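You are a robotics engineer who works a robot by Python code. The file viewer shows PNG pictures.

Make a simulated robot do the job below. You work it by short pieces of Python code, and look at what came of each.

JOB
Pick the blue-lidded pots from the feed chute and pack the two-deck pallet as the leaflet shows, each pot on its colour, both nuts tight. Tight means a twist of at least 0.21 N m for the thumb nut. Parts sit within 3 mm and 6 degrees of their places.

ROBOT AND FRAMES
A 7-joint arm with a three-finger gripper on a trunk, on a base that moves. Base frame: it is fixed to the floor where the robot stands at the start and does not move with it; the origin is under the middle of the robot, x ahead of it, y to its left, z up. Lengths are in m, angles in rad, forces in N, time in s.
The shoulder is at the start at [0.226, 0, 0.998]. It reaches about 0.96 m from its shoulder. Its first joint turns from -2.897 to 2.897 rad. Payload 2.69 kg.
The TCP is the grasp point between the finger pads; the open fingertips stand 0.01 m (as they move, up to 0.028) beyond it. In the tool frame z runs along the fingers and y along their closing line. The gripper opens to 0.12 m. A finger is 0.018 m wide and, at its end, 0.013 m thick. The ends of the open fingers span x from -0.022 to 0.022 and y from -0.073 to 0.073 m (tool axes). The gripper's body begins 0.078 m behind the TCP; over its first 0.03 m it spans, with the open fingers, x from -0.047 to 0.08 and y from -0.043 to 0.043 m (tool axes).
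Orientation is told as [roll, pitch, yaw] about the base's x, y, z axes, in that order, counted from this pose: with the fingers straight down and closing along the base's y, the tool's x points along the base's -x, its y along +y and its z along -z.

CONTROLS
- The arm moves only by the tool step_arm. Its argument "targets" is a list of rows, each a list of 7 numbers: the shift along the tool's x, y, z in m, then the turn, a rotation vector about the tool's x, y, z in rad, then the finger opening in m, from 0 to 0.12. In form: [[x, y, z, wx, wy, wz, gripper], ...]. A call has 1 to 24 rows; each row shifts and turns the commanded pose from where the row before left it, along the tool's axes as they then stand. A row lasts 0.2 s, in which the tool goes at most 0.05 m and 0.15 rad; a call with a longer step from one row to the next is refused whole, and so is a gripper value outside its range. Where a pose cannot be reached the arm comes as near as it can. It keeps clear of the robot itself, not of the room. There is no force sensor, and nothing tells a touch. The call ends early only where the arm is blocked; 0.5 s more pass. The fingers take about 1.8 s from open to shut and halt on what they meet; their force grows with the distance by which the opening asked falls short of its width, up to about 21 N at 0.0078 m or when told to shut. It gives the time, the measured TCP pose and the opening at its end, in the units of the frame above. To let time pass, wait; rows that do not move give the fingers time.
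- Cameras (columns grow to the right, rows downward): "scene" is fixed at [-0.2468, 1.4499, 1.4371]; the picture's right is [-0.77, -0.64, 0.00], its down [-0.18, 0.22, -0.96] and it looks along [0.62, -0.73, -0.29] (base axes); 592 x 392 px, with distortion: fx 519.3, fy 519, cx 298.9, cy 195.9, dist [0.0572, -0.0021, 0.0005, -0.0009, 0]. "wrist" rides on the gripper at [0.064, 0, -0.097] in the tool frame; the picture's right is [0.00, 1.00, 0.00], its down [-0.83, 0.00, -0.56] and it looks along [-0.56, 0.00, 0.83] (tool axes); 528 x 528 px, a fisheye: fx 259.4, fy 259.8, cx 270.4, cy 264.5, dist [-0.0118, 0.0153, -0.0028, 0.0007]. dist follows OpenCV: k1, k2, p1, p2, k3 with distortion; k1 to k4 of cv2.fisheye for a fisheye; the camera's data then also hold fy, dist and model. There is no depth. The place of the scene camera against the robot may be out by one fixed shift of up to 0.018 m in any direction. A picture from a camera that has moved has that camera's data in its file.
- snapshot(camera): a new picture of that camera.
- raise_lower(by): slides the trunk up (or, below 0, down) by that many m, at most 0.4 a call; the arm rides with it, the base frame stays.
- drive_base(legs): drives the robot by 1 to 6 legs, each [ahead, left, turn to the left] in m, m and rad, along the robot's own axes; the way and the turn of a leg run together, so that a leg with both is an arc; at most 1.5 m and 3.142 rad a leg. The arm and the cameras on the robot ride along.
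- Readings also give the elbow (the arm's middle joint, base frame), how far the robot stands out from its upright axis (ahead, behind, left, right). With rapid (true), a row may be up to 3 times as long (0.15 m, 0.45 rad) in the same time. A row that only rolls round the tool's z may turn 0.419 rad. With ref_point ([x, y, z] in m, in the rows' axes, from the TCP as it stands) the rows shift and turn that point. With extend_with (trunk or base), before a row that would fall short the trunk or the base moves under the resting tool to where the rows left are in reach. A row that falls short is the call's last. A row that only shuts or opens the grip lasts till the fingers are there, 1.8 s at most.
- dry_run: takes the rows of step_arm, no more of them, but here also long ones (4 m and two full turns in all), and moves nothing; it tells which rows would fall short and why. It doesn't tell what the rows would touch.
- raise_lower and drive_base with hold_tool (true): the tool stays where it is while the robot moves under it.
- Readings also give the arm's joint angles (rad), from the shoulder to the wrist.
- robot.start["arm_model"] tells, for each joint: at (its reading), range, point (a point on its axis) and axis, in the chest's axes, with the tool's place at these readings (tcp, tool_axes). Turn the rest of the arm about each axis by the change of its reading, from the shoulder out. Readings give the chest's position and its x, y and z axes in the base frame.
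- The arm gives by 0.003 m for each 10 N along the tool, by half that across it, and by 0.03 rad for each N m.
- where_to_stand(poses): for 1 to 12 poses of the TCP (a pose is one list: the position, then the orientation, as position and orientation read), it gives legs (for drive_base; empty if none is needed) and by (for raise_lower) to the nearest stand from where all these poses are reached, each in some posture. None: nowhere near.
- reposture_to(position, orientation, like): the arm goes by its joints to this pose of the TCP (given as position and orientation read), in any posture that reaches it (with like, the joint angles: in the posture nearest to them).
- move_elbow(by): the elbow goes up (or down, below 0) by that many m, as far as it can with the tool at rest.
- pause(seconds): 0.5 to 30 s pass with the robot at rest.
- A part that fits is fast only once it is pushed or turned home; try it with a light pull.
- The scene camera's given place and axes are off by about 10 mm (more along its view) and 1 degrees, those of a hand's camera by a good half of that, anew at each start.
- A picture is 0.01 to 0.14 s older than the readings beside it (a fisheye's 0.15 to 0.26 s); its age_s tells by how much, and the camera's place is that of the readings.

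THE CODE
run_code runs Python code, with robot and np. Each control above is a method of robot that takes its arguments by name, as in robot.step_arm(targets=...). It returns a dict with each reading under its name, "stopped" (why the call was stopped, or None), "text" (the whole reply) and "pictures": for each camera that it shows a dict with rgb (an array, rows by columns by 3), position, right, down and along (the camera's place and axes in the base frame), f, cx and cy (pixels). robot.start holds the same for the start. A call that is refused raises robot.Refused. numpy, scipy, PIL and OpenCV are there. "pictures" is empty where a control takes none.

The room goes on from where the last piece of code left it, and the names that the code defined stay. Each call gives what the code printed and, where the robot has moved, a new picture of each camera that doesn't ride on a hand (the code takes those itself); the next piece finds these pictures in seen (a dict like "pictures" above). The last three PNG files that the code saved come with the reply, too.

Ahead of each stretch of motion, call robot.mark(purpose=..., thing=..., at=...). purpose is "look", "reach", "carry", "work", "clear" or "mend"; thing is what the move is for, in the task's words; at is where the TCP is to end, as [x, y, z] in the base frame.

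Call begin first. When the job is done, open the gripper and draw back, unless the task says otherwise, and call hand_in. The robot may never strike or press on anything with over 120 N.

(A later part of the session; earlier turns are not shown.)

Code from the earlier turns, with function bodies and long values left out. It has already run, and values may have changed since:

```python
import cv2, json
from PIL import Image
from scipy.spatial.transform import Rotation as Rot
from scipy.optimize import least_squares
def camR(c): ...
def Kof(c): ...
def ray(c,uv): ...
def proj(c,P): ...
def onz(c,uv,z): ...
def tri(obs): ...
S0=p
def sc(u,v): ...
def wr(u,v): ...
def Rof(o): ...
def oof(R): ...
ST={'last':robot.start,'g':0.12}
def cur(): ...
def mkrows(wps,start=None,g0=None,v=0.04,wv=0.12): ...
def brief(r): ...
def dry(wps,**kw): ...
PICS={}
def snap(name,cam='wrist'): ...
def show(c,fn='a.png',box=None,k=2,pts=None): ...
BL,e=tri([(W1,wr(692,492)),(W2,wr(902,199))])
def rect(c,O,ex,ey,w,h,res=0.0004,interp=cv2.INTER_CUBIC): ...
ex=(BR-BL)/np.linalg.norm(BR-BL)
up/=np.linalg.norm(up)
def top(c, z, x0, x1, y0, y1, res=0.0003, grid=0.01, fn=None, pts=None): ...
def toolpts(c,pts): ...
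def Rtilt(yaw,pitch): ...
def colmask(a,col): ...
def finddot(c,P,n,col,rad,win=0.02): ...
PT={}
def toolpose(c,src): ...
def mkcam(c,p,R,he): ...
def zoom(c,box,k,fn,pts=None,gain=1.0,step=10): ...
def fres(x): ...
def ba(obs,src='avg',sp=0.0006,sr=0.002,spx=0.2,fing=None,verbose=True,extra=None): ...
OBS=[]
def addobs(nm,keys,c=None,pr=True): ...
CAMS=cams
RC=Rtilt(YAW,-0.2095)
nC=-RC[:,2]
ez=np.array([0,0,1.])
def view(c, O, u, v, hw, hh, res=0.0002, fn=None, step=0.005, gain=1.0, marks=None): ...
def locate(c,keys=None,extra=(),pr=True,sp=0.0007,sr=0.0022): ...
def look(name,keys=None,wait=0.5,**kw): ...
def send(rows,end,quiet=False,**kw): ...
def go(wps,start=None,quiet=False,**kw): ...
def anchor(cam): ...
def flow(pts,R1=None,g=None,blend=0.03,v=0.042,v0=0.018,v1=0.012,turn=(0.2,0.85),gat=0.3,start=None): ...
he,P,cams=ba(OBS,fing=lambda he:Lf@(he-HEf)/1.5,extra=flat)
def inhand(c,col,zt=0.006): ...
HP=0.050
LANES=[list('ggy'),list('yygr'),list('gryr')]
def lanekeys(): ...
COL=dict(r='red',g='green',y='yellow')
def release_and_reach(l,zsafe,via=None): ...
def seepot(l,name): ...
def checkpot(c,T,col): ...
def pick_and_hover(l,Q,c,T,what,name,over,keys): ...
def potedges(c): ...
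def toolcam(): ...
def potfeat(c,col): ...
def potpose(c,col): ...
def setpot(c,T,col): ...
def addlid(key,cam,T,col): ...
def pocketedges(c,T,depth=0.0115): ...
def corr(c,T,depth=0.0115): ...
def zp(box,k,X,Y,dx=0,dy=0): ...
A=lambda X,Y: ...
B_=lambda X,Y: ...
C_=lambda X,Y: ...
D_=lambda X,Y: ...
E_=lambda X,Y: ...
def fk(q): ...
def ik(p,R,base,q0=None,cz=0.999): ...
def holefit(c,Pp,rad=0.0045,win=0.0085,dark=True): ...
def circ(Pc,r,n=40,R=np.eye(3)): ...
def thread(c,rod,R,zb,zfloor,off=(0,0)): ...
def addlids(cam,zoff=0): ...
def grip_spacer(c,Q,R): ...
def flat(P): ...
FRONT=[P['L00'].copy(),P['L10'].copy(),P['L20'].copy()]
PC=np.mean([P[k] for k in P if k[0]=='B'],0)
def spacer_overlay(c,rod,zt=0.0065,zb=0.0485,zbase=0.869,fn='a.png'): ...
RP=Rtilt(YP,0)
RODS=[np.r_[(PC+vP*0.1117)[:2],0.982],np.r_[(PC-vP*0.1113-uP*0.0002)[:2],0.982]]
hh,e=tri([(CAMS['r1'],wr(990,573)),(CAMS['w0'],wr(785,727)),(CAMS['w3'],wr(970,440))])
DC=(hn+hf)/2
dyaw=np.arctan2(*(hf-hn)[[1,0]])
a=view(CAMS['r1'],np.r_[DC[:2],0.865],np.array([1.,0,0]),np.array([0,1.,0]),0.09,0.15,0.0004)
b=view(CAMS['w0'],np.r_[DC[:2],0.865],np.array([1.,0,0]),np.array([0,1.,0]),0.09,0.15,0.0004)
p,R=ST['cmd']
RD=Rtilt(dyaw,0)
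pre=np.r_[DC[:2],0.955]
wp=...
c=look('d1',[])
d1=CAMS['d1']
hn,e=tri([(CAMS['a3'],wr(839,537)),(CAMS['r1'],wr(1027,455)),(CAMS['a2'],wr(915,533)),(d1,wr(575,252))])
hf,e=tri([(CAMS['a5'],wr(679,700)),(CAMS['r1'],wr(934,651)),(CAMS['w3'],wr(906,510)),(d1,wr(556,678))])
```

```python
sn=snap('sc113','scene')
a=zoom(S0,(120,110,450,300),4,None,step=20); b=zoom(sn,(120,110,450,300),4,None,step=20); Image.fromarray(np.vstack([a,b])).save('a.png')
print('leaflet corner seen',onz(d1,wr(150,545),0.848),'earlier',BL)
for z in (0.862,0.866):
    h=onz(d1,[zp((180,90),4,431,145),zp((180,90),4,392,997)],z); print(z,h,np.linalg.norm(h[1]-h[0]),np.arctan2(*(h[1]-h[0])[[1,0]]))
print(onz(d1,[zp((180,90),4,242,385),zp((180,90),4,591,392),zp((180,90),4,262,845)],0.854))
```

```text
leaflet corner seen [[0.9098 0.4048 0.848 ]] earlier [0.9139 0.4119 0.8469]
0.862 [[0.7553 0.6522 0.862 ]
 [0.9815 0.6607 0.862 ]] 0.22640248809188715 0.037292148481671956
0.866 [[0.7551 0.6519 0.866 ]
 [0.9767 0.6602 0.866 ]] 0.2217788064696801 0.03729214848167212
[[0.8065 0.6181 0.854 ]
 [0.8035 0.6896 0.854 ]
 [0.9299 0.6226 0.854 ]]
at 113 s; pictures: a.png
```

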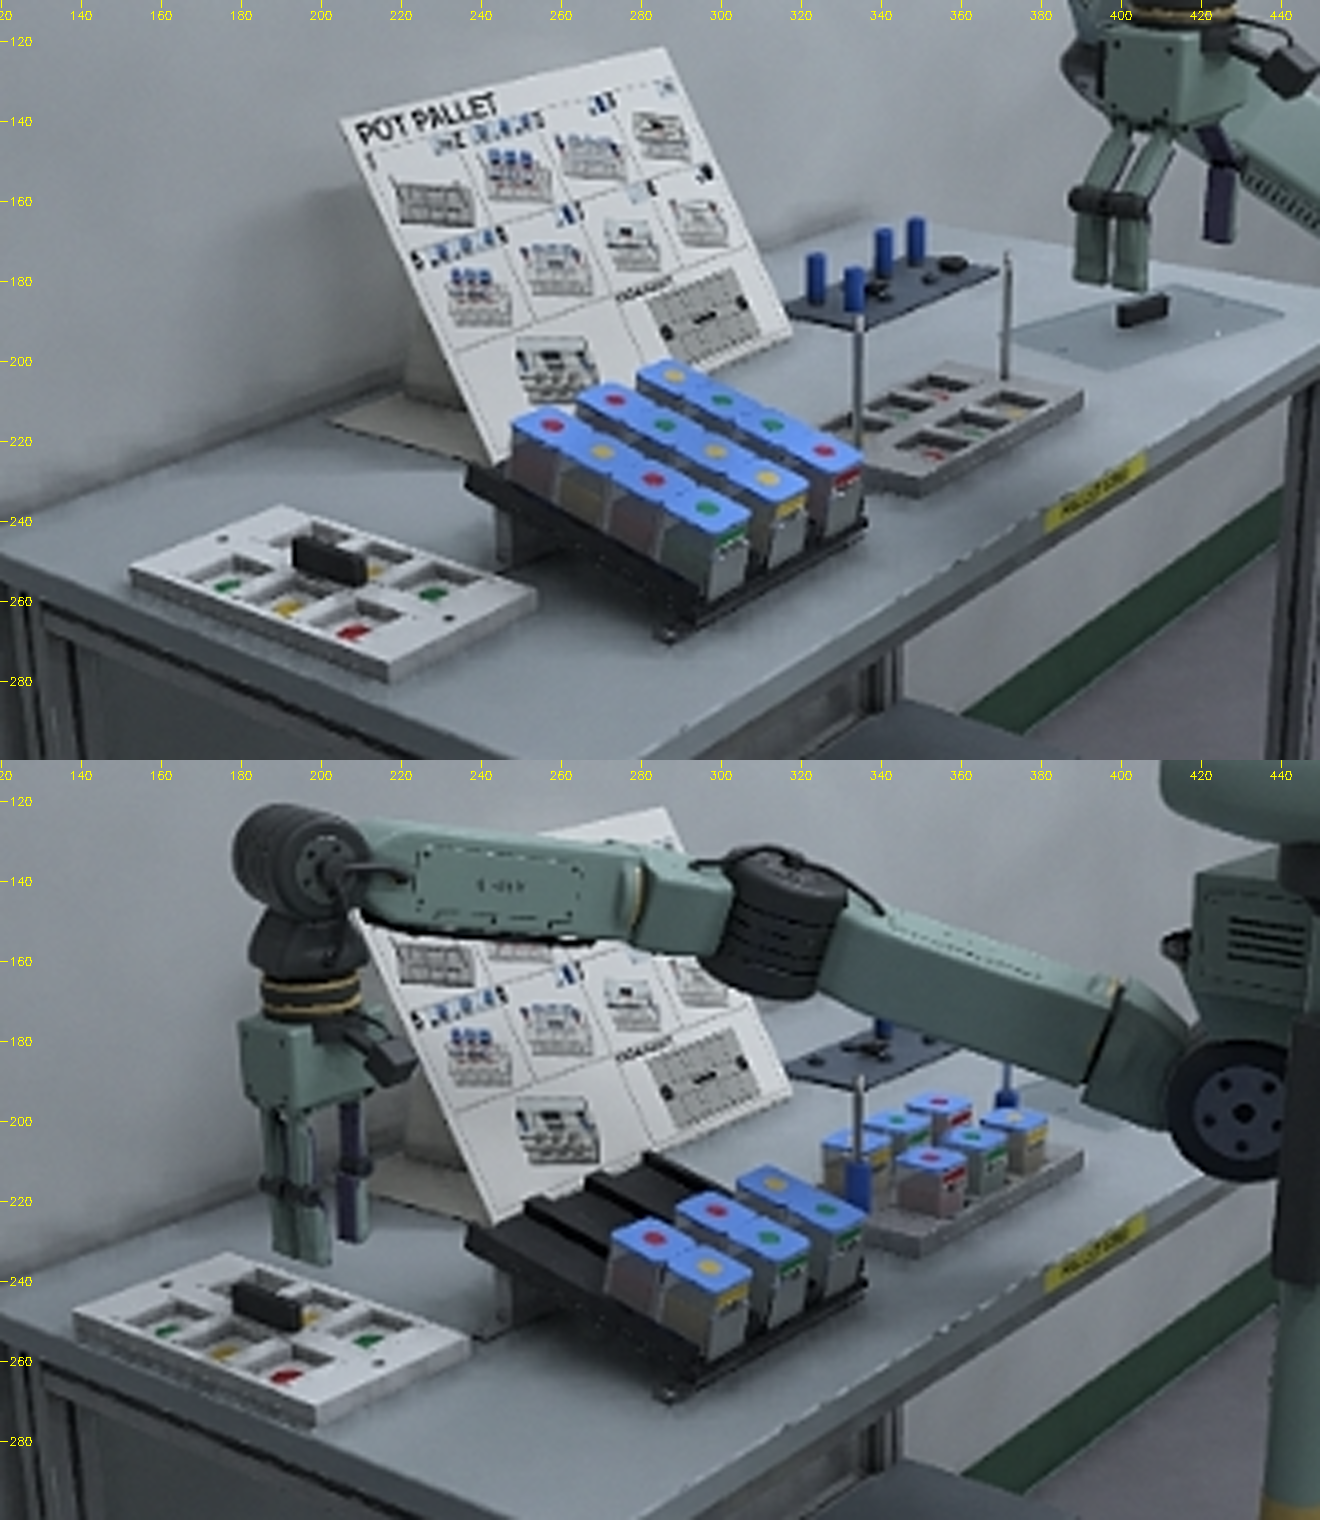

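```python
h=onz(d1,[zp((180,90),4,431,145),zp((180,90),4,392,997)],0.865); DC=h.mean(0); dyaw=0.0373; RD=Rtilt(dyaw,0); uD=-RD[:,0]; vD=RD[:,1]
print(DC)
for z in (0.885,0.888,0.891):
    t=onz(d1,[zp((180,90),4,417,594),zp((180,90),4,407,840)],z); print(z,(t-DC)@np.c_[uD,vD])
print((onz(d1,[zp((180,90),4,392,548),zp((180,90),4,442,548)],0.865)-DC)@np.c_[uD,vD])
anchor(d1); G=np.r_[DC[:2],0.8965]
wp=flow([G+ez*0.035,G],RD,blend=0.02,v=0.03,turn=(0,0.5)); dry(wp,start=ST['cmd'])
wp2=flow([G+[-0.004,0,0.03],G+[-0.08,-0.01,0.13]],RD,start=(G,RD)); dry(wp+wp2,start=ST['cmd'])
print(ik(G,RD,[0.181,0.13,0],cz=0.997),ik(G+ez*0.035,RD,[0.181,0.13,0],cz=0.997))
```

```text
[0.8665 0.6562 0.865 ]
0.885 [[-0.0299 -0.0007]
 [ 0.032  -0.    ]]
0.888 [[-0.0315 -0.0009]
 [ 0.0293 -0.0003]]
0.891 [[-0.0331 -0.0011]
 [ 0.0266 -0.0005]]
[[-0.0299 -0.0048]
 [-0.03    0.0055]]
5 every row is in reach
11 every row is in reach
(array([-0.5815,  1.85  , -1.8608,  0.5554, -1.1807,  1.6601, -2.0653]), np.float64(7.712449734986139e-13)) (array([-0.6436,  1.85  , -1.7416,  0.4116, -1.303 ,  1.759 , -2.1222]), np.float64(1.1472541511715591e-12))
at 113 s; pictures: scene
```

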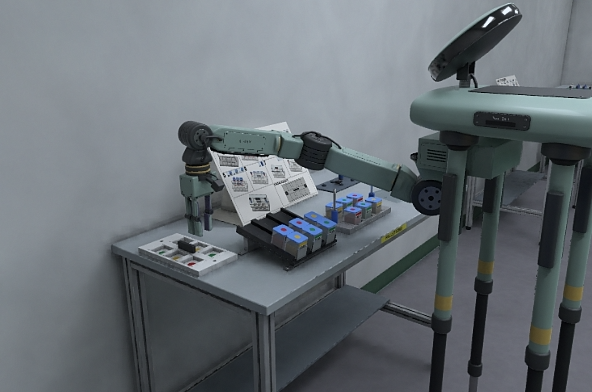

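```python
G=np.r_[DC[:2],0.896]
robot.mark(purpose='reach',thing='upper deck, by its handle',at=list(G))
go(flow([G+ez*0.035,G],RD,blend=0.02,v=0.028,turn=(0,0.5),v1=0.008))
c=look('d2',[]); 
hn,uv0=holefit(c,DC-uD*0.1115,0.0047); hf,uv1=holefit(c,DC+uD*0.1115,0.0047); print(hn,hf,((hn+hf)/2-c['tp'])@c['tR'],np.linalg.norm(hf-hn),np.arctan2(*(hf-hn)[[1,0]]),oof(c['tR']))
show(c,pts=[uv0,uv1])
```

```text
t 114.4 p [0.866, 0.6555, 0.8948] o [0.002, 0.003, 0.033] open 0.0325 q [-0.567, 1.785, -1.627, 0.56, -1.407, 1.723, -2.04] elb [0.6861, 0.3494, 1.0708] stopped None
  err mm [-0.5 -0.7 -1.2] rot [ 0.0019  0.0031 -0.0043]
[0.756  0.6528 0.865 ] [0.9768 0.6606 0.865 ] [-0.0004  0.0001  0.0297] 0.22098315427207263 0.035376460721538765 [0.002 0.002 0.036]
at 115 s; pictures: scene, a.png
```

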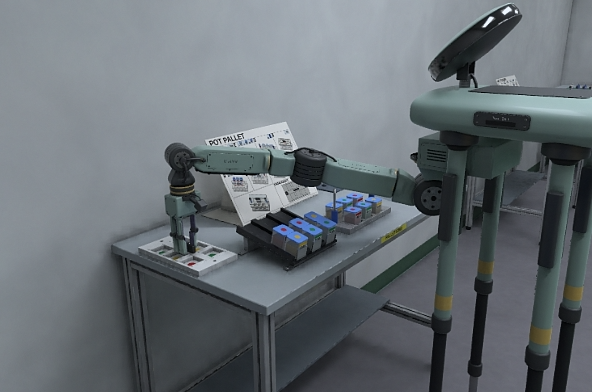

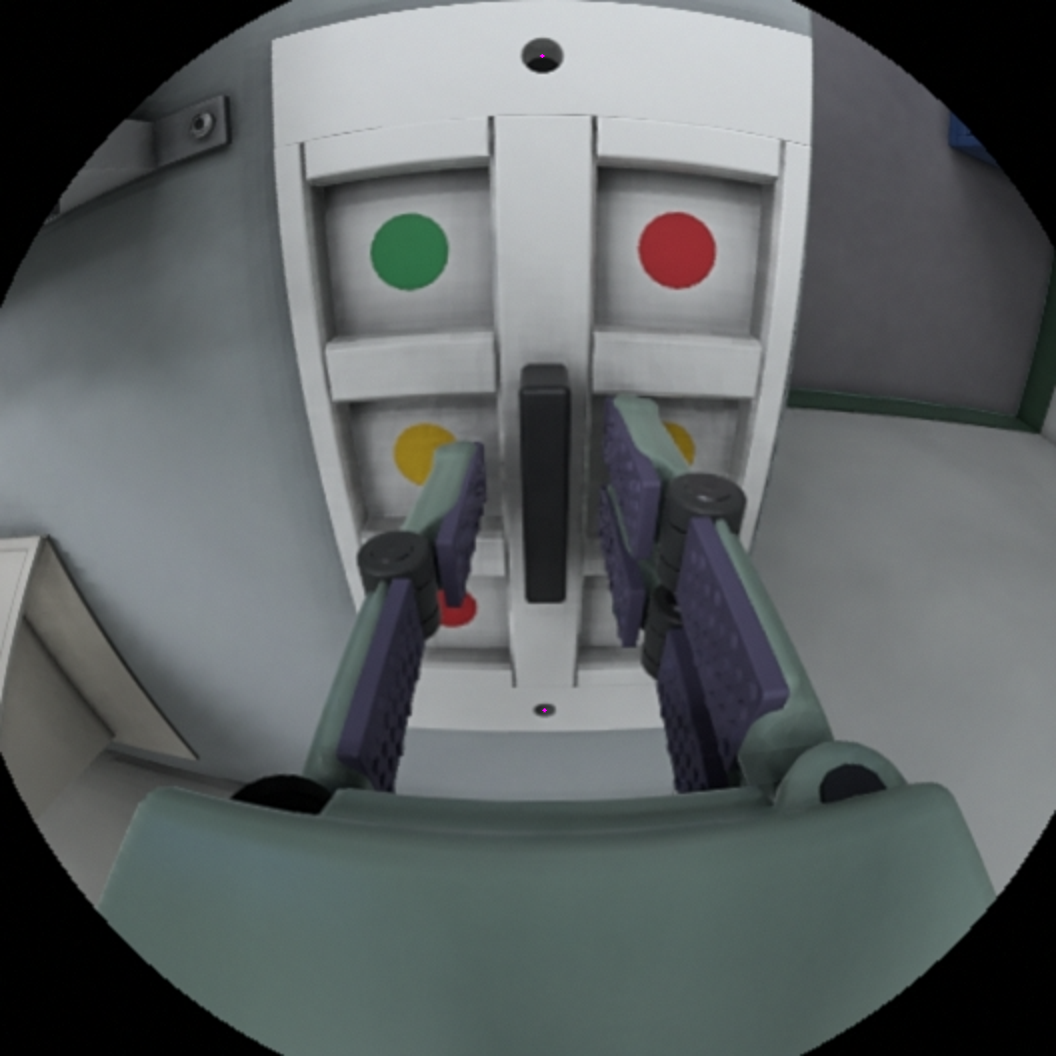

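```python
r=go([dict(g=0.0)]); assert 0.006<r['opening']<0.012
c=snap('d3')
robot.mark(purpose='carry',thing='upper deck onto the rods',at=[PC[0],PC[1],0.958])
go(flow([G+[-0.003,0,0.028],[0.79,0.645,1.005],[0.755,0.6,1.04]],RD,blend=[0.02,0.03],v=0.032,v0=0.008,v1=0.02))
c=snap('d4'); show(c,pts=[uv0,uv1])
```

```text
t 115.6 p [0.8658, 0.6558, 0.8952] o [0.002, 0.002, 0.033] open 0.0121 q [-0.567, 1.787, -1.627, 0.56, -1.405, 1.723, -2.042] elb [0.6861, 0.3494, 1.0708] stopped None
  err mm [-0.7 -0.4 -0.8] rot [ 0.0019  0.0021 -0.0043]
Traceback (most recent call last):
  File "code53", line 2, in <module>
    r=go([dict(g=0.0)]); assert 0.006<r['opening']<0.012
                                ^^^^^^^^^^^^^^^^^^^^^^^^
AssertionError
at 116 s; pictures: scene
```

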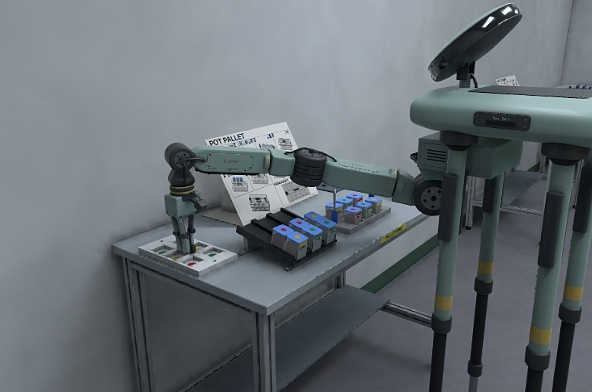

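```python
c=look('d3',[]); print(ST['last']['opening']); show(c,pts=[uv0,uv1])
```

```text
0.0121
at 116 s; pictures: scene, a.png
```

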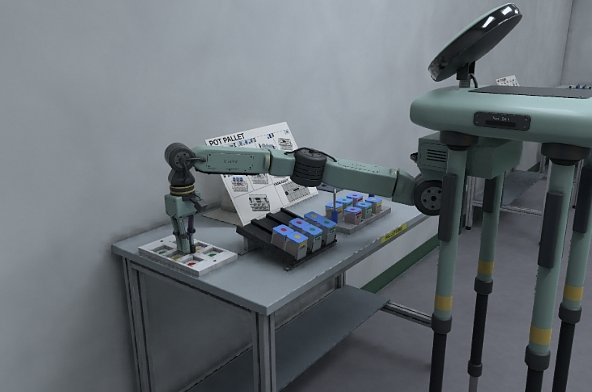

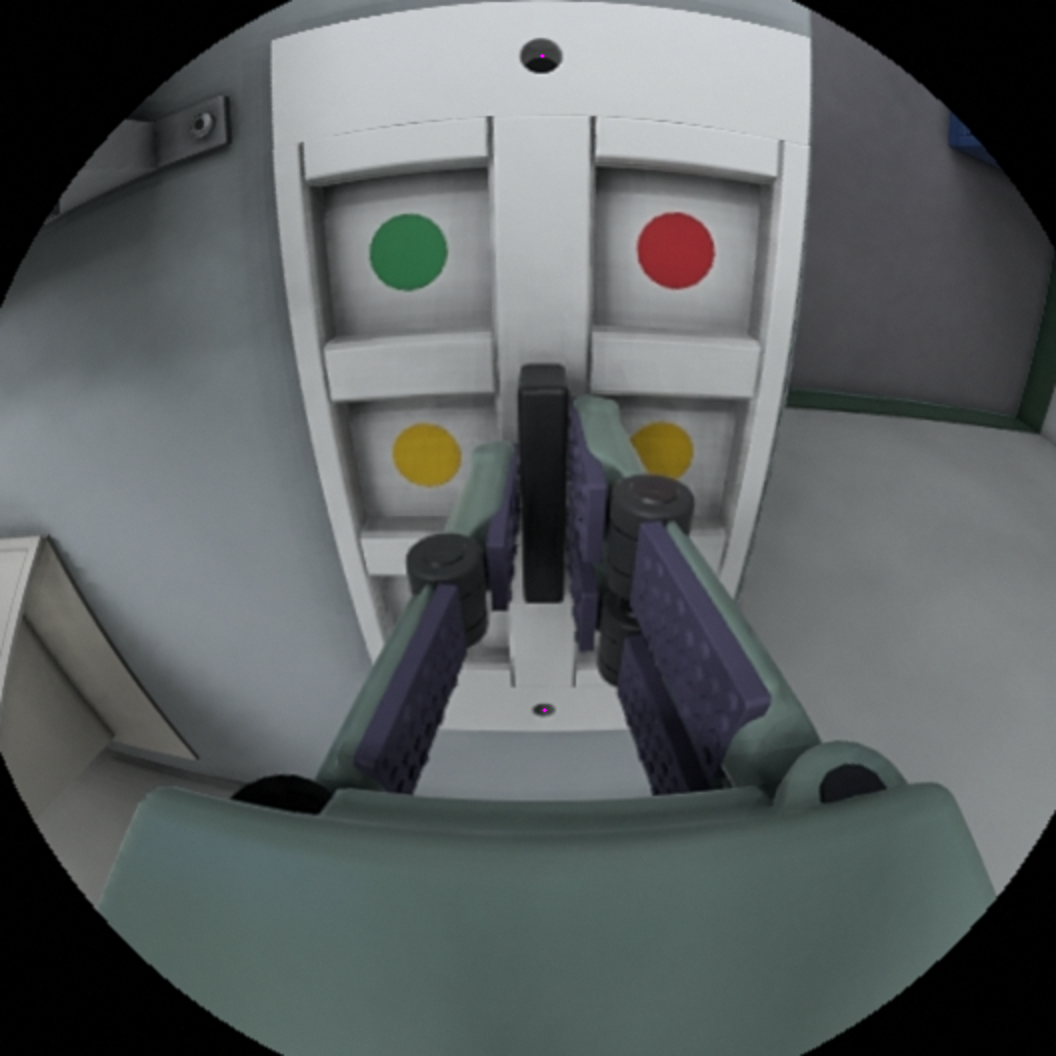

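```python
robot.mark(purpose='carry',thing='upper deck onto the rods',at=[PC[0],PC[1],0.958])
go(flow([G+[-0.003,0,0.028],[0.79,0.645,1.005],[0.755,0.6,1.04]],RD,blend=[0.02,0.03],v=0.032,v0=0.008,v1=0.02))
c=snap('d4'); show(c,pts=[uv0,uv1])
```

```text
t 118.3 p [0.7553, 0.601, 1.0397] o [-0.001, 0.003, 0.034] open 0.0121 q [-0.318, 2.026, -1.452, 1.105, -1.197, 1.871, -1.669] elb [0.7035, 0.2639, 1.1576] stopped None
  err mm [ 0.3  1.  -0.3] rot [-0.0011  0.003  -0.0033]
at 118 s; pictures: scene, a.png
```

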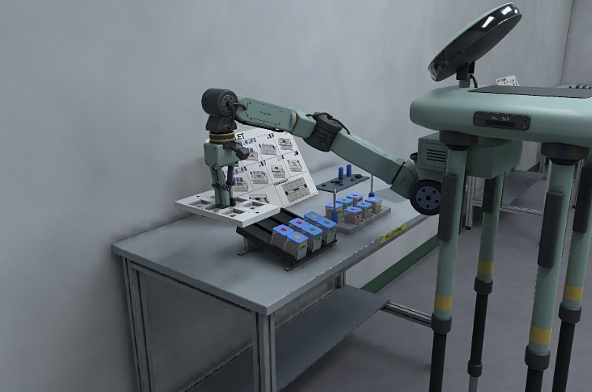

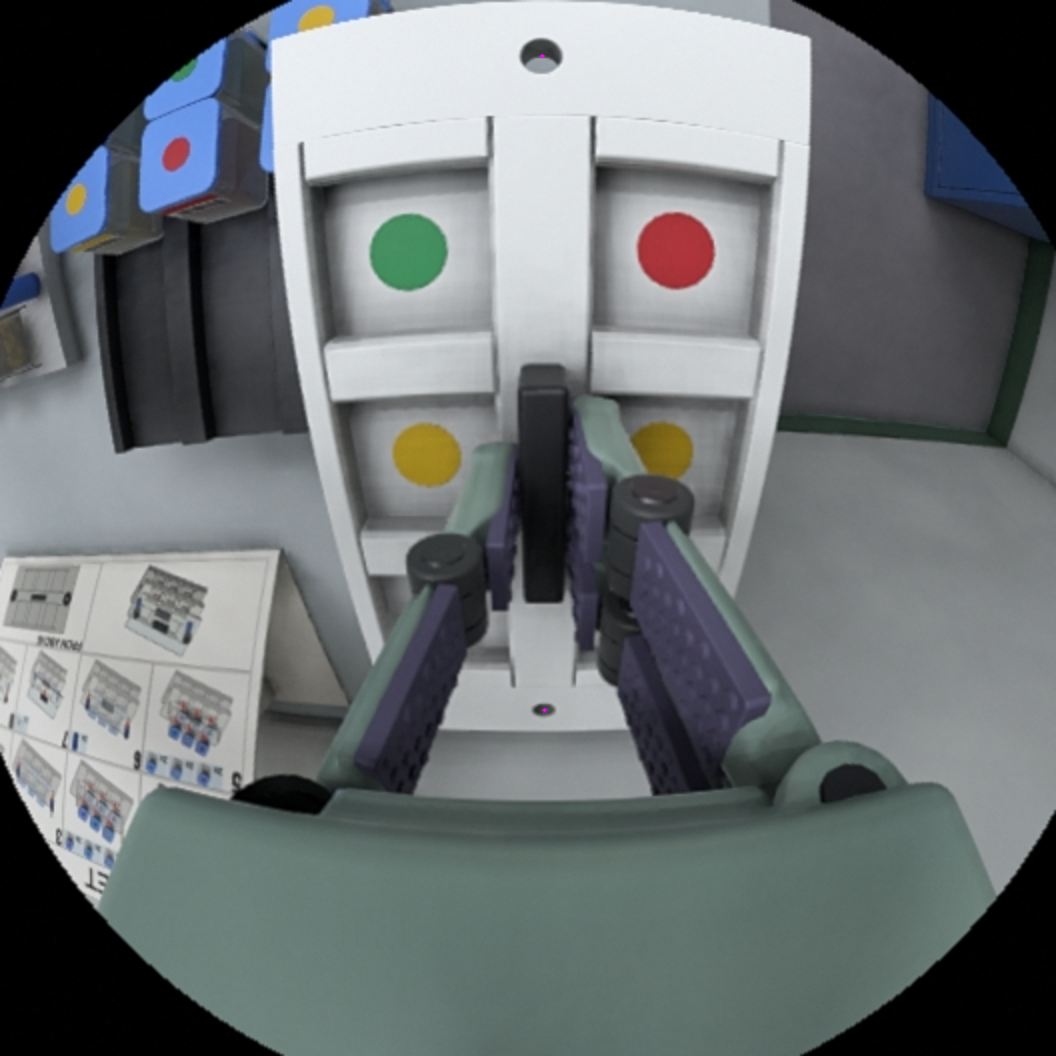

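```python
def toolview(c): 
    d=dict(toolcam()); d['rgb']=c['rgb']; return d
ex_,ey_=np.array([1.,0,0]),np.array([0,1.,0])
tv=toolview(PICS['d4']); zd=0.0312
a=view(tv,np.array([0.1112,0,zd]),-ex_,ey_,0.01,0.01,0.00004,marks=[('c',0,0,0.005)]); b=view(tv,np.array([-0.1118,0,zd]),-ex_,ey_,0.01,0.01,0.00004,marks=[('c',0,0,0.005)])
Image.fromarray(np.hstack([a,b])).save('a.png')
# leaflet icons
ic={'I0':[('s1',(856,413)),('s2',(945,452)),('s3',(893,178)),('r3',(974,377)),('r1',(300,694)),('a3',(163,697)),('a5',(123,692)),('a2',(206,705))],
    'I1':[('s1',(1009,390)),('r3',(1004,205)),('a3',(239,710)),('a5',(191,704))]}
nL=np.cross(ex,up); nL*=-np.sign(nL[0]); print(nL)
def darkdot(c,Pp,n,rad,win=None):
    win=win or rad*2.0; n=np.array(n,float); e1=np.cross([0,1,0],n); e1/=np.linalg.norm(e1); e2=np.cross(n,e1); res=0.0002
    O=Pp-win*e1-win*e2; a=rect(c,O,e1,e2,2*win,2*win,res,cv2.INTER_LINEAR).astype(float).mean(2)
    th=0.5*(np.percentile(a,8)+np.median(a)); m=(a<th).astype(np.uint8); m=cv2.morphologyEx(m,cv2.MORPH_OPEN,np.ones((7,7)))
    cs,_=cv2.findContours(m,cv2.RETR_EXTERNAL,cv2.CHAIN_APPROX_NONE)
    if not cs: return None
    k=max(cs,key=cv2.contourArea); M=cv2.moments(cv2.convexHull(k)); Q=O+M['m10']/M['m00']*res*e1+M['m01']/M['m00']*res*e2
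    return proj(c,Q)[0],np.sqrt(M['m00']/np.pi)*res
for k,o in ic.items():
    Pp,e=tri([(CAMS[n],wr(*uv)) for n,uv in o]); f=[darkdot(CAMS[n],Pp,nL,0.007) for n,_ in o]
    Pp,e=tri([(CAMS[n],x[0]) for (n,_),x in zip(o,f)]); print(k,Pp,np.array(e).ravel(),[round(x[1]*1e3,1) for x in f]); PT[k]=dict(P=Pp,n=nL,col='k',rad=0.007,sd=0.35)
    for (n,_),x in zip(o,f): OBS.append((n,k,x[0],0.35))
```

```text
[-0.8142 -0.0683  0.5765]
I0 [0.9567 0.0439 0.892 ] [-0.3 -0.  -0.2 -0.2 -0.3  0.  -0.3 -0.3  0.3  0.1 -0.1  0.2  0.1  0.1 -0.1  0.2] [np.float64(7.1), np.float64(7.1), np.float64(7.0), np.float64(7.1), np.float64(7.1), np.float64(7.0), np.float64(6.9), np.float64(7.1)]
I1 [0.9476 0.1566 0.8925] [-0.4 -0.2 -0.4 -0.3 -0.1  0.3  0.1  0.2] [np.float64(7.0), np.float64(7.1), np.float64(7.1), np.float64(7.2)]
at 118 s; pictures: a.png
```

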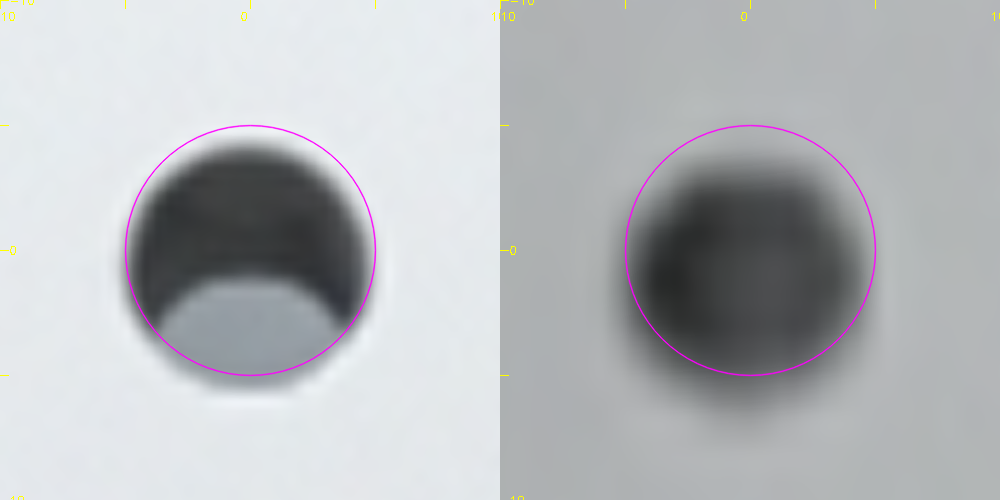

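```python
_finddot=finddot
def finddot(c,Pp,n,col,rad,win=0.02):
    if col=='k':
        uv=proj(c,Pp)[0]
        if np.hypot(uv[0]-c['cx'],uv[1]-c['cy'])>272 or min(uv)<12 or max(uv)>516: return None
        f=darkdot(c,Pp,n,rad); return f if f is not None and abs(f[1]/rad-1)<0.06 else None
    return _finddot(c,Pp,n,col,rad,win)
RC_=(RODS[0]+RODS[1])/2; dv=RODS[0]-RODS[1]; ryaw=np.arctan2(-dv[0],dv[1]); print(RC_,ryaw)
RMd=Rtilt(ryaw-np.pi/2-0.0009,0); doff=np.array([-0.0011,-0.0002,0])
H=RC_-RMd@doff+ez*(0.047+0.007)
wp=flow([[0.725,0.42,1.06],H+ez*0.025,H],RMd,blend=[0.06,0.02],turn=(0.03,0.88),v=0.04,v1=0.007)
d=dry(wp,start=ST['cmd']); assert 'every row' in d['text']
go(wp); c=look('d5',['I0','I1']); print(c['tp']-H,oof(c['tR'])-oof(RMd)); show(c,pts=proj(c,RODS))
```

```text
[0.6794 0.1269 0.982 ] 0.04840313925391934
20 every row is in reach
t 122.8 p [0.6779, 0.1288, 1.0371] o [-0.007, 0.0, -1.53] open 0.0121 q [1.246, 1.909, -0.836, 2.204, -0.822, 1.89, -0.393] elb [0.5395, -0.1754, 1.1379] stopped None
  err mm [-1.6  0.8  1.1] rot [-0.0003  0.007  -0.0067]
locate ['I0', 'I1'] d [ 0.2 -0.2  0.1 -0.  -0.5 -0.6] rms 0.13 tcp [0.6782 0.1295 1.0363] [-0.0062  0.0009 -1.5281]
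[-0.0013  0.0015  0.0003] [-0.0062  0.0009 -0.0048]
at 123 s; pictures: scene, a.png
```

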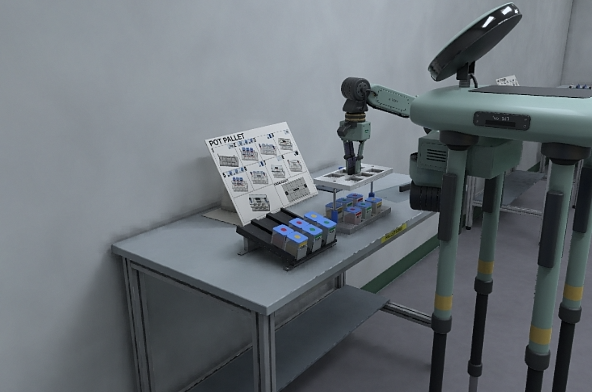

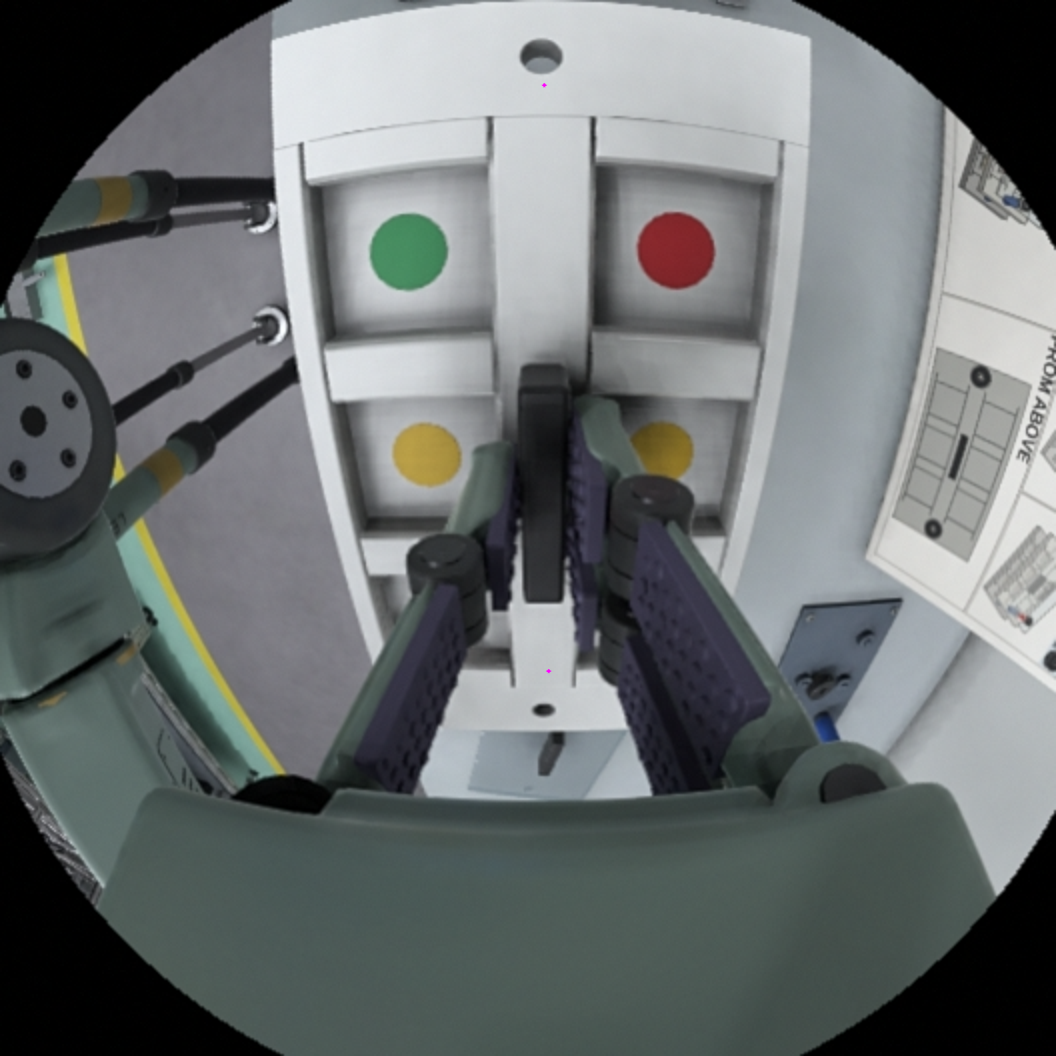

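```python
def anchor_part(cam,f=0.7):
    p,R=ST['cmd']; rv=Rot.from_matrix(R.T@cam['tR']).as_rotvec(); ST['cmd']=(p+f*(cam['tp']-p),R@Rot.from_rotvec(rv*f).as_matrix())
anchor_part(CAMS['d5'],0.8)
H2=H-ez*0.0045
go([dict(p=H2,R=RMd,n=2)])
c=look('d6',['I0','I1']); print(c['tp']-H2,oof(c['tR'])-oof(RMd))
for i,x in ((0,0.1104),(1,-0.1126)): print('hole-rod mm',np.round((c['tp']+c['tR']@[x,-0.0002,0.047]-RODS[i])*1e3,1))
zoom(c,(245,5,300,60),14,'a.png',pts=proj(c,circ(RODS[0],0.003,24)),gain=1.3)
```

```text
t 124.1 p [0.6787, 0.1279, 1.0334] o [0.0, -0.003, -1.523] open 0.0121 q [1.243, 1.902, -0.845, 2.217, -0.838, 1.887, -0.4] elb [0.5393, -0.1785, 1.1369] stopped None
  err mm [-0.8 -0.1  1.9] rot [-0.003  -0.0001  0.0003]
locate ['I0', 'I1'] d [-0.   0.4 -0.4  0.8  1.   1.1] rms 0.13 tcp [0.6792 0.1283 1.0323] [-0.0011 -0.0035 -1.5196]
[-0.0003  0.0002  0.0008] [-0.0011 -0.0035  0.0037]
hole-rod mm [-0.6  0.1  2.9]
hole-rod mm [-0.   0.1  3.7]
at 125 s; pictures: scene, a.png
```

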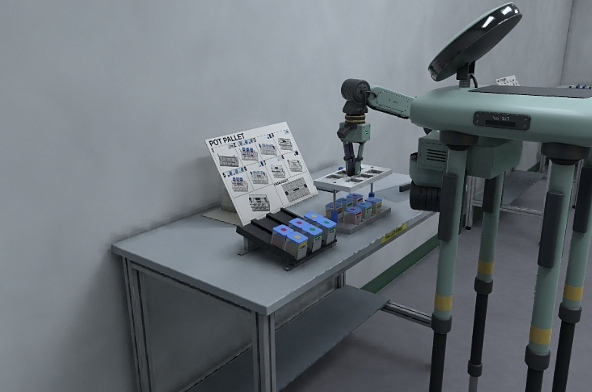

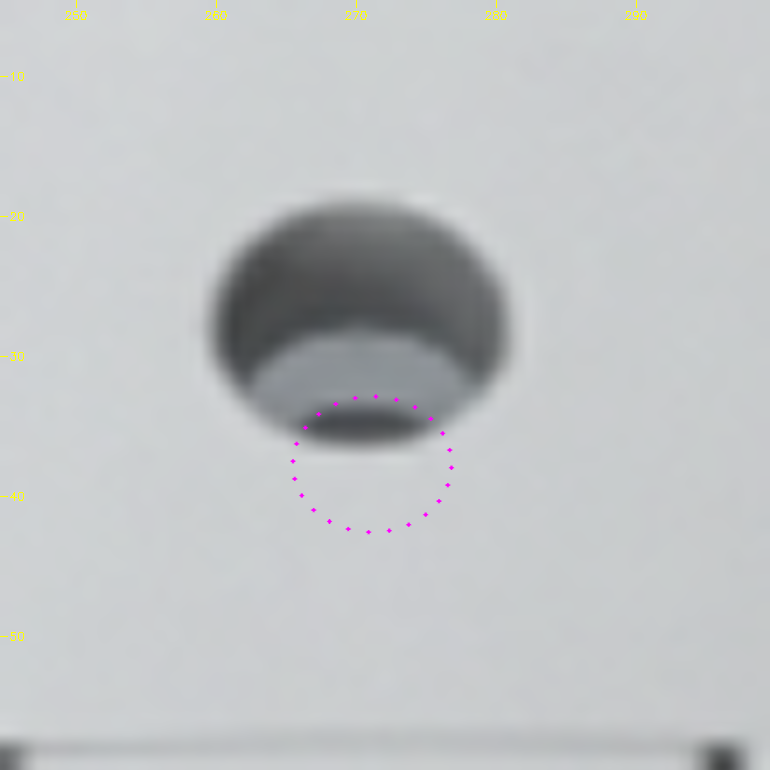

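```python
p,R=ST['cmd']
r=go([dict(p=p-ez*0.004),dict(p=p-ez*0.008),dict(p=p-ez*0.013),dict(p=p-ez*0.02)])
if r['position'][2]-(p[2]-0.02)<0.0045 and abs(r['orientation'][1])<0.02:
    r=go(flow([[p[0],p[1],0.9555]],v=0.016,v0=0.01,v1=0.005))
c=look('d7',['I0','I1']); show(c,pts=[uv0,uv1])
```

```text
t 125.9 p [0.6796, 0.1282, 1.0126] o [0.0, -0.003, -1.523] open 0.0121 q [1.25, 1.873, -0.876, 2.26, -0.871, 1.861, -0.393] elb [0.5397, -0.1798, 1.1227] stopped None
  err mm [0.1 0.2 1.1] rot [-0.003  -0.0001  0.0003]
t 127.3 p [0.6784, 0.1288, 0.9588] o [-0.002, 0.002, -1.522] open 0.0121 q [1.306, 1.862, -0.993, 2.367, -0.949, 1.731, -0.417] elb [0.526, -0.1881, 1.1138] stopped None
  err mm [-1.1  0.8  3.3] rot [0.0019 0.0021 0.0013]
locate ['I0'] d [-0.  0. -0.  0.  0.  0.] rms 0.00 tcp [0.6789 0.1283 0.9571] [-0.0013  0.0002 -1.5189]
at 128 s; pictures: scene, a.png
```

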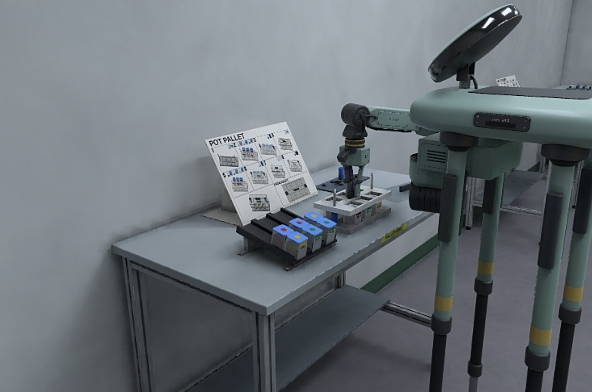

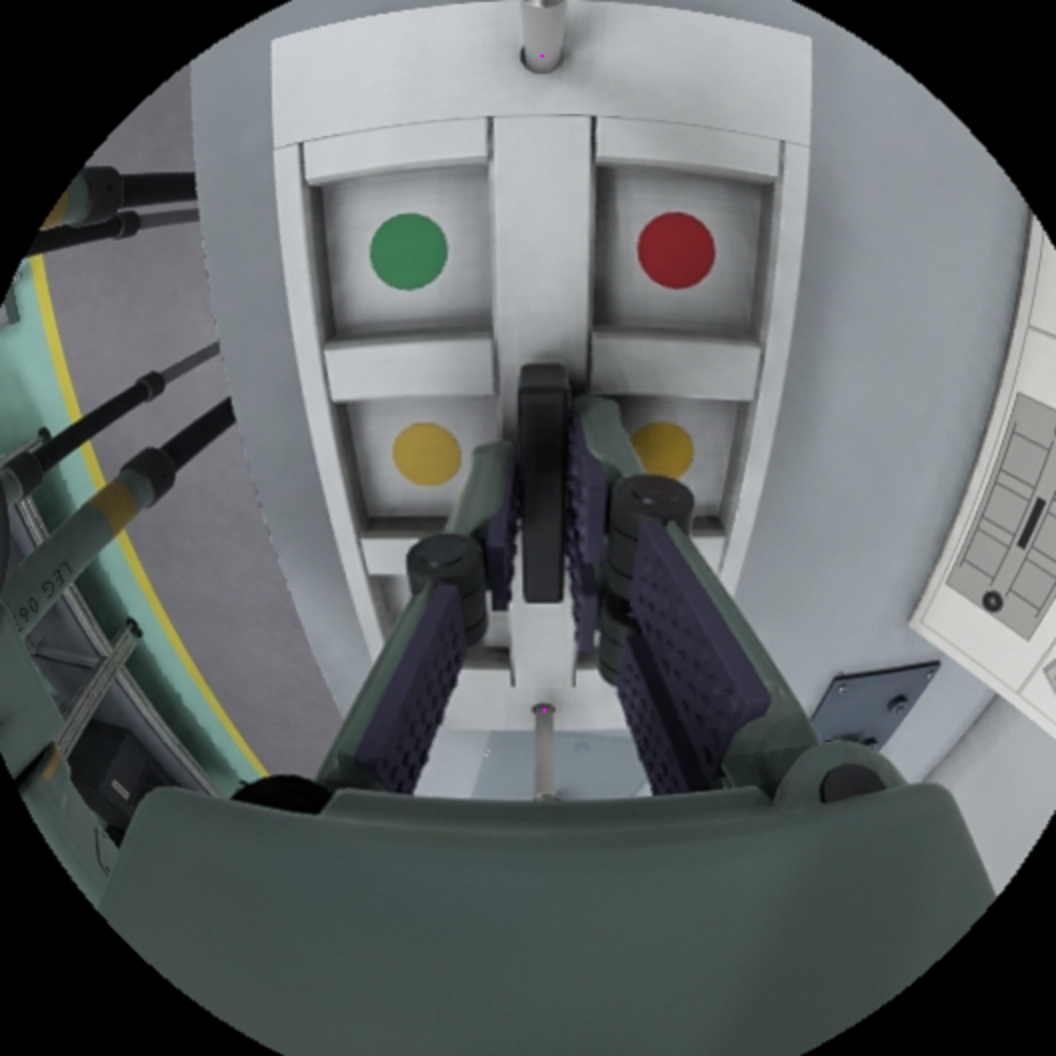

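```python
p,R=ST['cmd']; p=p+ez*0.0015
robot.mark(purpose='clear',thing='upper deck',at=[p[0],p[1],1.03])
go([dict(p=p,g=0.03),dict(g=0.03),dict(g=0.03)],quiet=True)
c=look('d8',['I0','I1'])
DK={'D00':'g','D01':'y','D02':'r','D10':'r','D11':'y','D12':'g'}
def dpos(k,x):
    u=np.array([np.cos(x[3]),np.sin(x[3]),0]); v=np.array([-u[1],u[0],0]); return x[:3]+u*(int(k[1])*2-1)*0.0359+v*(1-int(k[2]))*0.0619
x0=np.r_[RC_[:2],0.9145,ryaw]; ob=[]
for n in ('d7','d8'):
    for k,col in DK.items():
        f=finddot(CAMS[n],dpos(k,x0),ez,col,0.0105)
        if f is not None and f[1]>0.0101: ob.append((n,k,f[0])); print(n,k,f[1])
s=least_squares(lambda x:np.concatenate([proj(CAMS[n],dpos(k,x))[0]-uv for n,k,uv in ob]),x0,x_scale=1e-3); XD=s.x; print(XD,XD-x0,np.round(s.fun,1))
for k in DK:
    T=dpos(k,XD); print(k,T,dry([dict(p=[T[0],T[1],1.05],R=RP,v=1,wv=3),dict(p=T+ez*0.054,v=1)],start=ST['cmd'])['stopped'])
```

```text
locate ['I0'] d [ 0.  -0.   0.1 -0.1 -0.2 -0.1] rms 0.02 tcp [0.6787 0.1286 0.958 ] [-0.0004  0.0006 -1.52  ]
d7 D00 0.01034668937009962
d7 D01 0.010506658295030757
d7 D10 0.01064331350168205
d8 D00 0.010358987828464686
d8 D10 0.010628349467763263
[0.6788 0.1273 0.9153 0.0504] [-0.0006  0.0004  0.0008  0.002 ] [-0.  -0.3  0.  -0.   0.  -0.2  0.   0.3 -0.   0.2]
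2 every row is in reach
D00 [0.6398 0.1873 0.9153] None
2 every row is in reach
D01 [0.6429 0.1255 0.9153] None
2 every row is in reach
D02 [0.6461 0.0637 0.9153] None
2 every row is in reach
D10 [0.7115 0.1909 0.9153] None
2 every row is in reach
D11 [0.7147 0.1291 0.9153] None
2 every row is in reach
D12 [0.7178 0.0673 0.9153] None
at 129 s; pictures: scene
```

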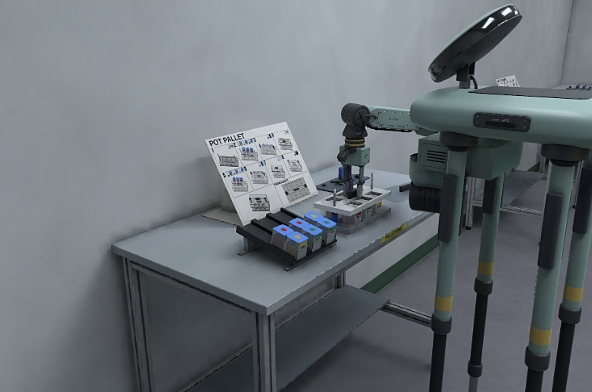

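```python
for k,col in DK.items(): P[k]=dpos(k,XD)-ez*0.0003; PT[k]=dict(P=P[k],n=ez,col=col,rad=0.0105,sd=0.35)
BK=list(DK)+['I0','I1']
print(LANES)
p,R=ST['cmd']; pre=FRONT[0]+nC*0.055
robot.mark(purpose='reach',thing='green pot at the front of the chute',at=list(FRONT[0]+nC*0.0045))
wp=flow([[p[0],p[1],1.04],[0.63,0.28,1.045],pre+nC*0.03,pre],RC,g=0.054,blend=0.03,turn=(0.1,0.88),gat=0.25)
assert 'every row' in dry(wp,start=ST['cmd'])['text']
go(wp); c,Q=seepot(0,'a7'); show(c)
```

```text
[['g', 'y'], ['g', 'r'], ['y', 'r']]
20 every row is in reach
t 133.4 p [0.5866, 0.3756, 0.982] o [-0.004, -0.213, 0.053] open 0.0537 q [0.298, 2.014, -1.004, 2.325, -1.051, 1.745, -1.037] elb [0.7188, 0.0624, 1.1658] stopped None
  err mm [-0.  -0.7 -0.1] rot [-0.0037 -0.0037  0.0012]
locate ['D00', 'D10', 'I0'] d [-0.5  0.3 -0.3  0.3 -0.4  1.2] rms 0.18 tcp [0.5866 0.3758 0.9814] [-0.0023 -0.213   0.0562]
front pot off (u,v) mm [-0.1 -3.3] r 0.0073118621761784795
at 134 s; pictures: scene, a.png
```

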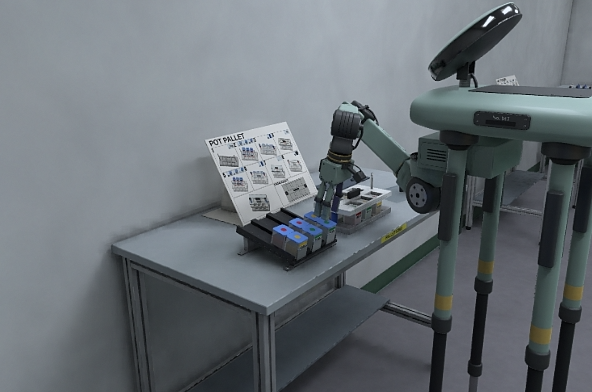

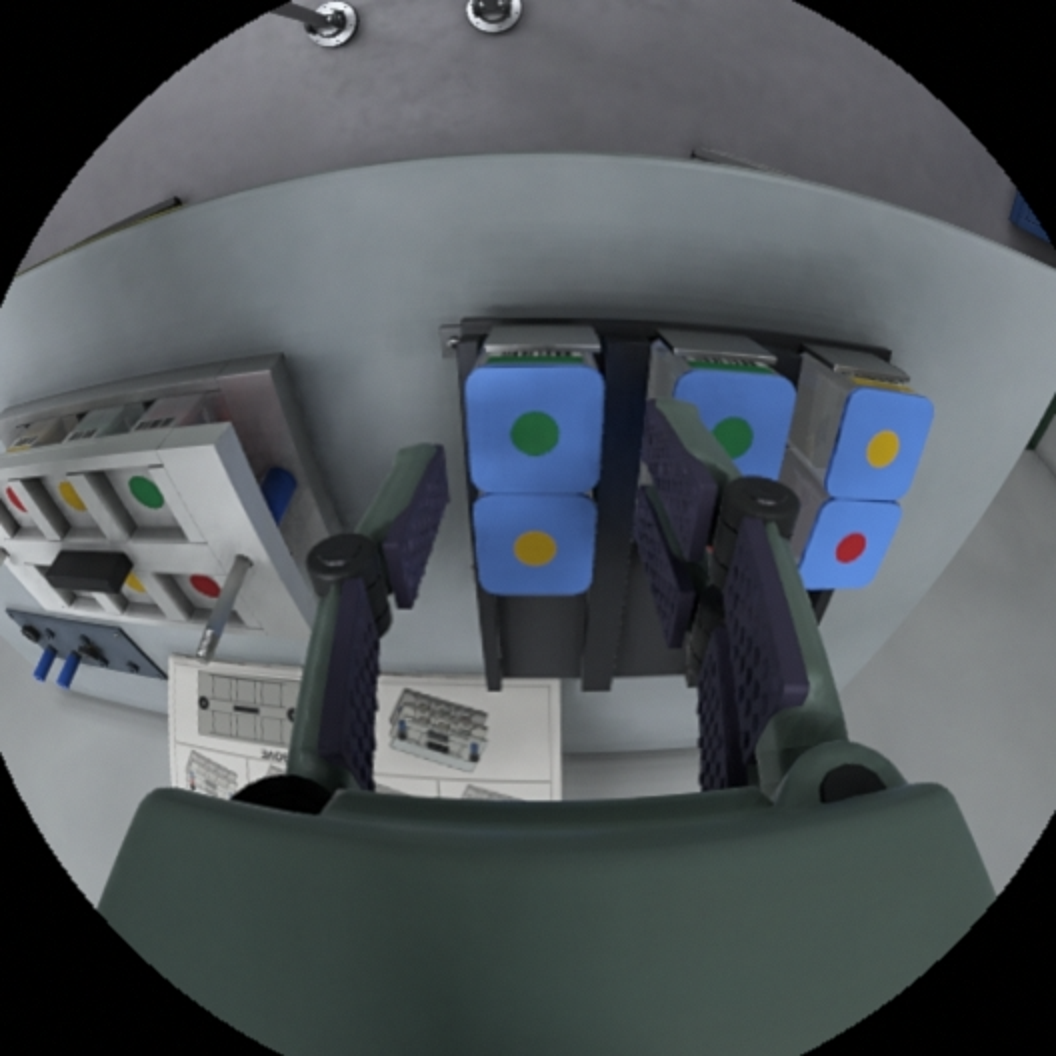

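```python
def pick_up_deck(l,Q,c,key,what,name):
    anchor(c); col=LANES[l][0]; T=P[key]; assert DK[key]==col
    G=Q+nC*0.0045
    robot.mark(purpose='reach',thing=COL[col]+' pot at the front of the chute',at=list(G))
    go(flow([G+nC*0.032,G],RC,turn=(0,0.35),v=0.025,v1=0.008,blend=0.008),quiet=True)
    r=go([dict(g=0.038)]); assert 0.041<r['opening']<0.0455
    LANES[l].pop(0)
    F=T+ez*(HP+0.0045); H=F+ez*0.026
    robot.mark(purpose='carry',thing=COL[col]+' pot to '+what,at=list(F))
    pts=[G+nC*0.1,[0.5*(0.585+T[0])+0.005,0.305,1.055],[T[0],T[1],1.055],H]
    wp=flow(pts,RP,blend=[0.03,0.04,0.022],turn=(0.22,0.8))
    d=robot.dry_run(targets=mkrows(wp,start=ST['cmd'])[0][:24]); assert 'every row' in d['text'],d['text']
    go(wp)
    if key in BK: BK.remove(key)
    c=look(name,BK); potpose(c,col); print(pocketedges(c,T))
    return c
c=pick_up_deck(0,Q,c,'D12','the back green pocket of the upper deck','h7'); show(c)
```

```text
t 136.1 p [0.5981, 0.3742, 0.935] o [0.005, -0.208, 0.044] open 0.0432 q [0.319, 1.955, -1.115, 2.402, -1.162, 1.674, -1.023] elb [0.725, 0.0569, 1.1448] stopped None
  err mm [0.9 0.6 2.4] rot [ 0.0048  0.0017 -0.006 ]
t 139.3 p [0.7152, 0.0674, 0.9964] o [-0.003, 0.0, 0.044] open 0.0432 q [1.412, 1.899, -1.004, 2.187, -0.963, 1.803, -2.241] elb [0.4889, -0.1977, 1.13] stopped None
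  err mm [-2.6  0.1  0.9] rot [-0.003  -0.0001 -0.0053]
locate ['D00', 'D01', 'D02', 'D10', 'D11', 'I0', 'I1'] d [ 0.1  0.2 -0.5 -0.3 -0.6  0.4] rms 0.09 tcp [0.716  0.0676 0.9958] [-0.0019 -0.0004  0.0463]
pot lid x,z mm [0.1 5.7] tilt 0.011 bottom [ 0.7 -0.1 55.7] res [-0.4  0.2 -0.8  0.1  0.4]
[ -1.5  44.8 -24.7]
at 140 s; pictures: scene, a.png
```

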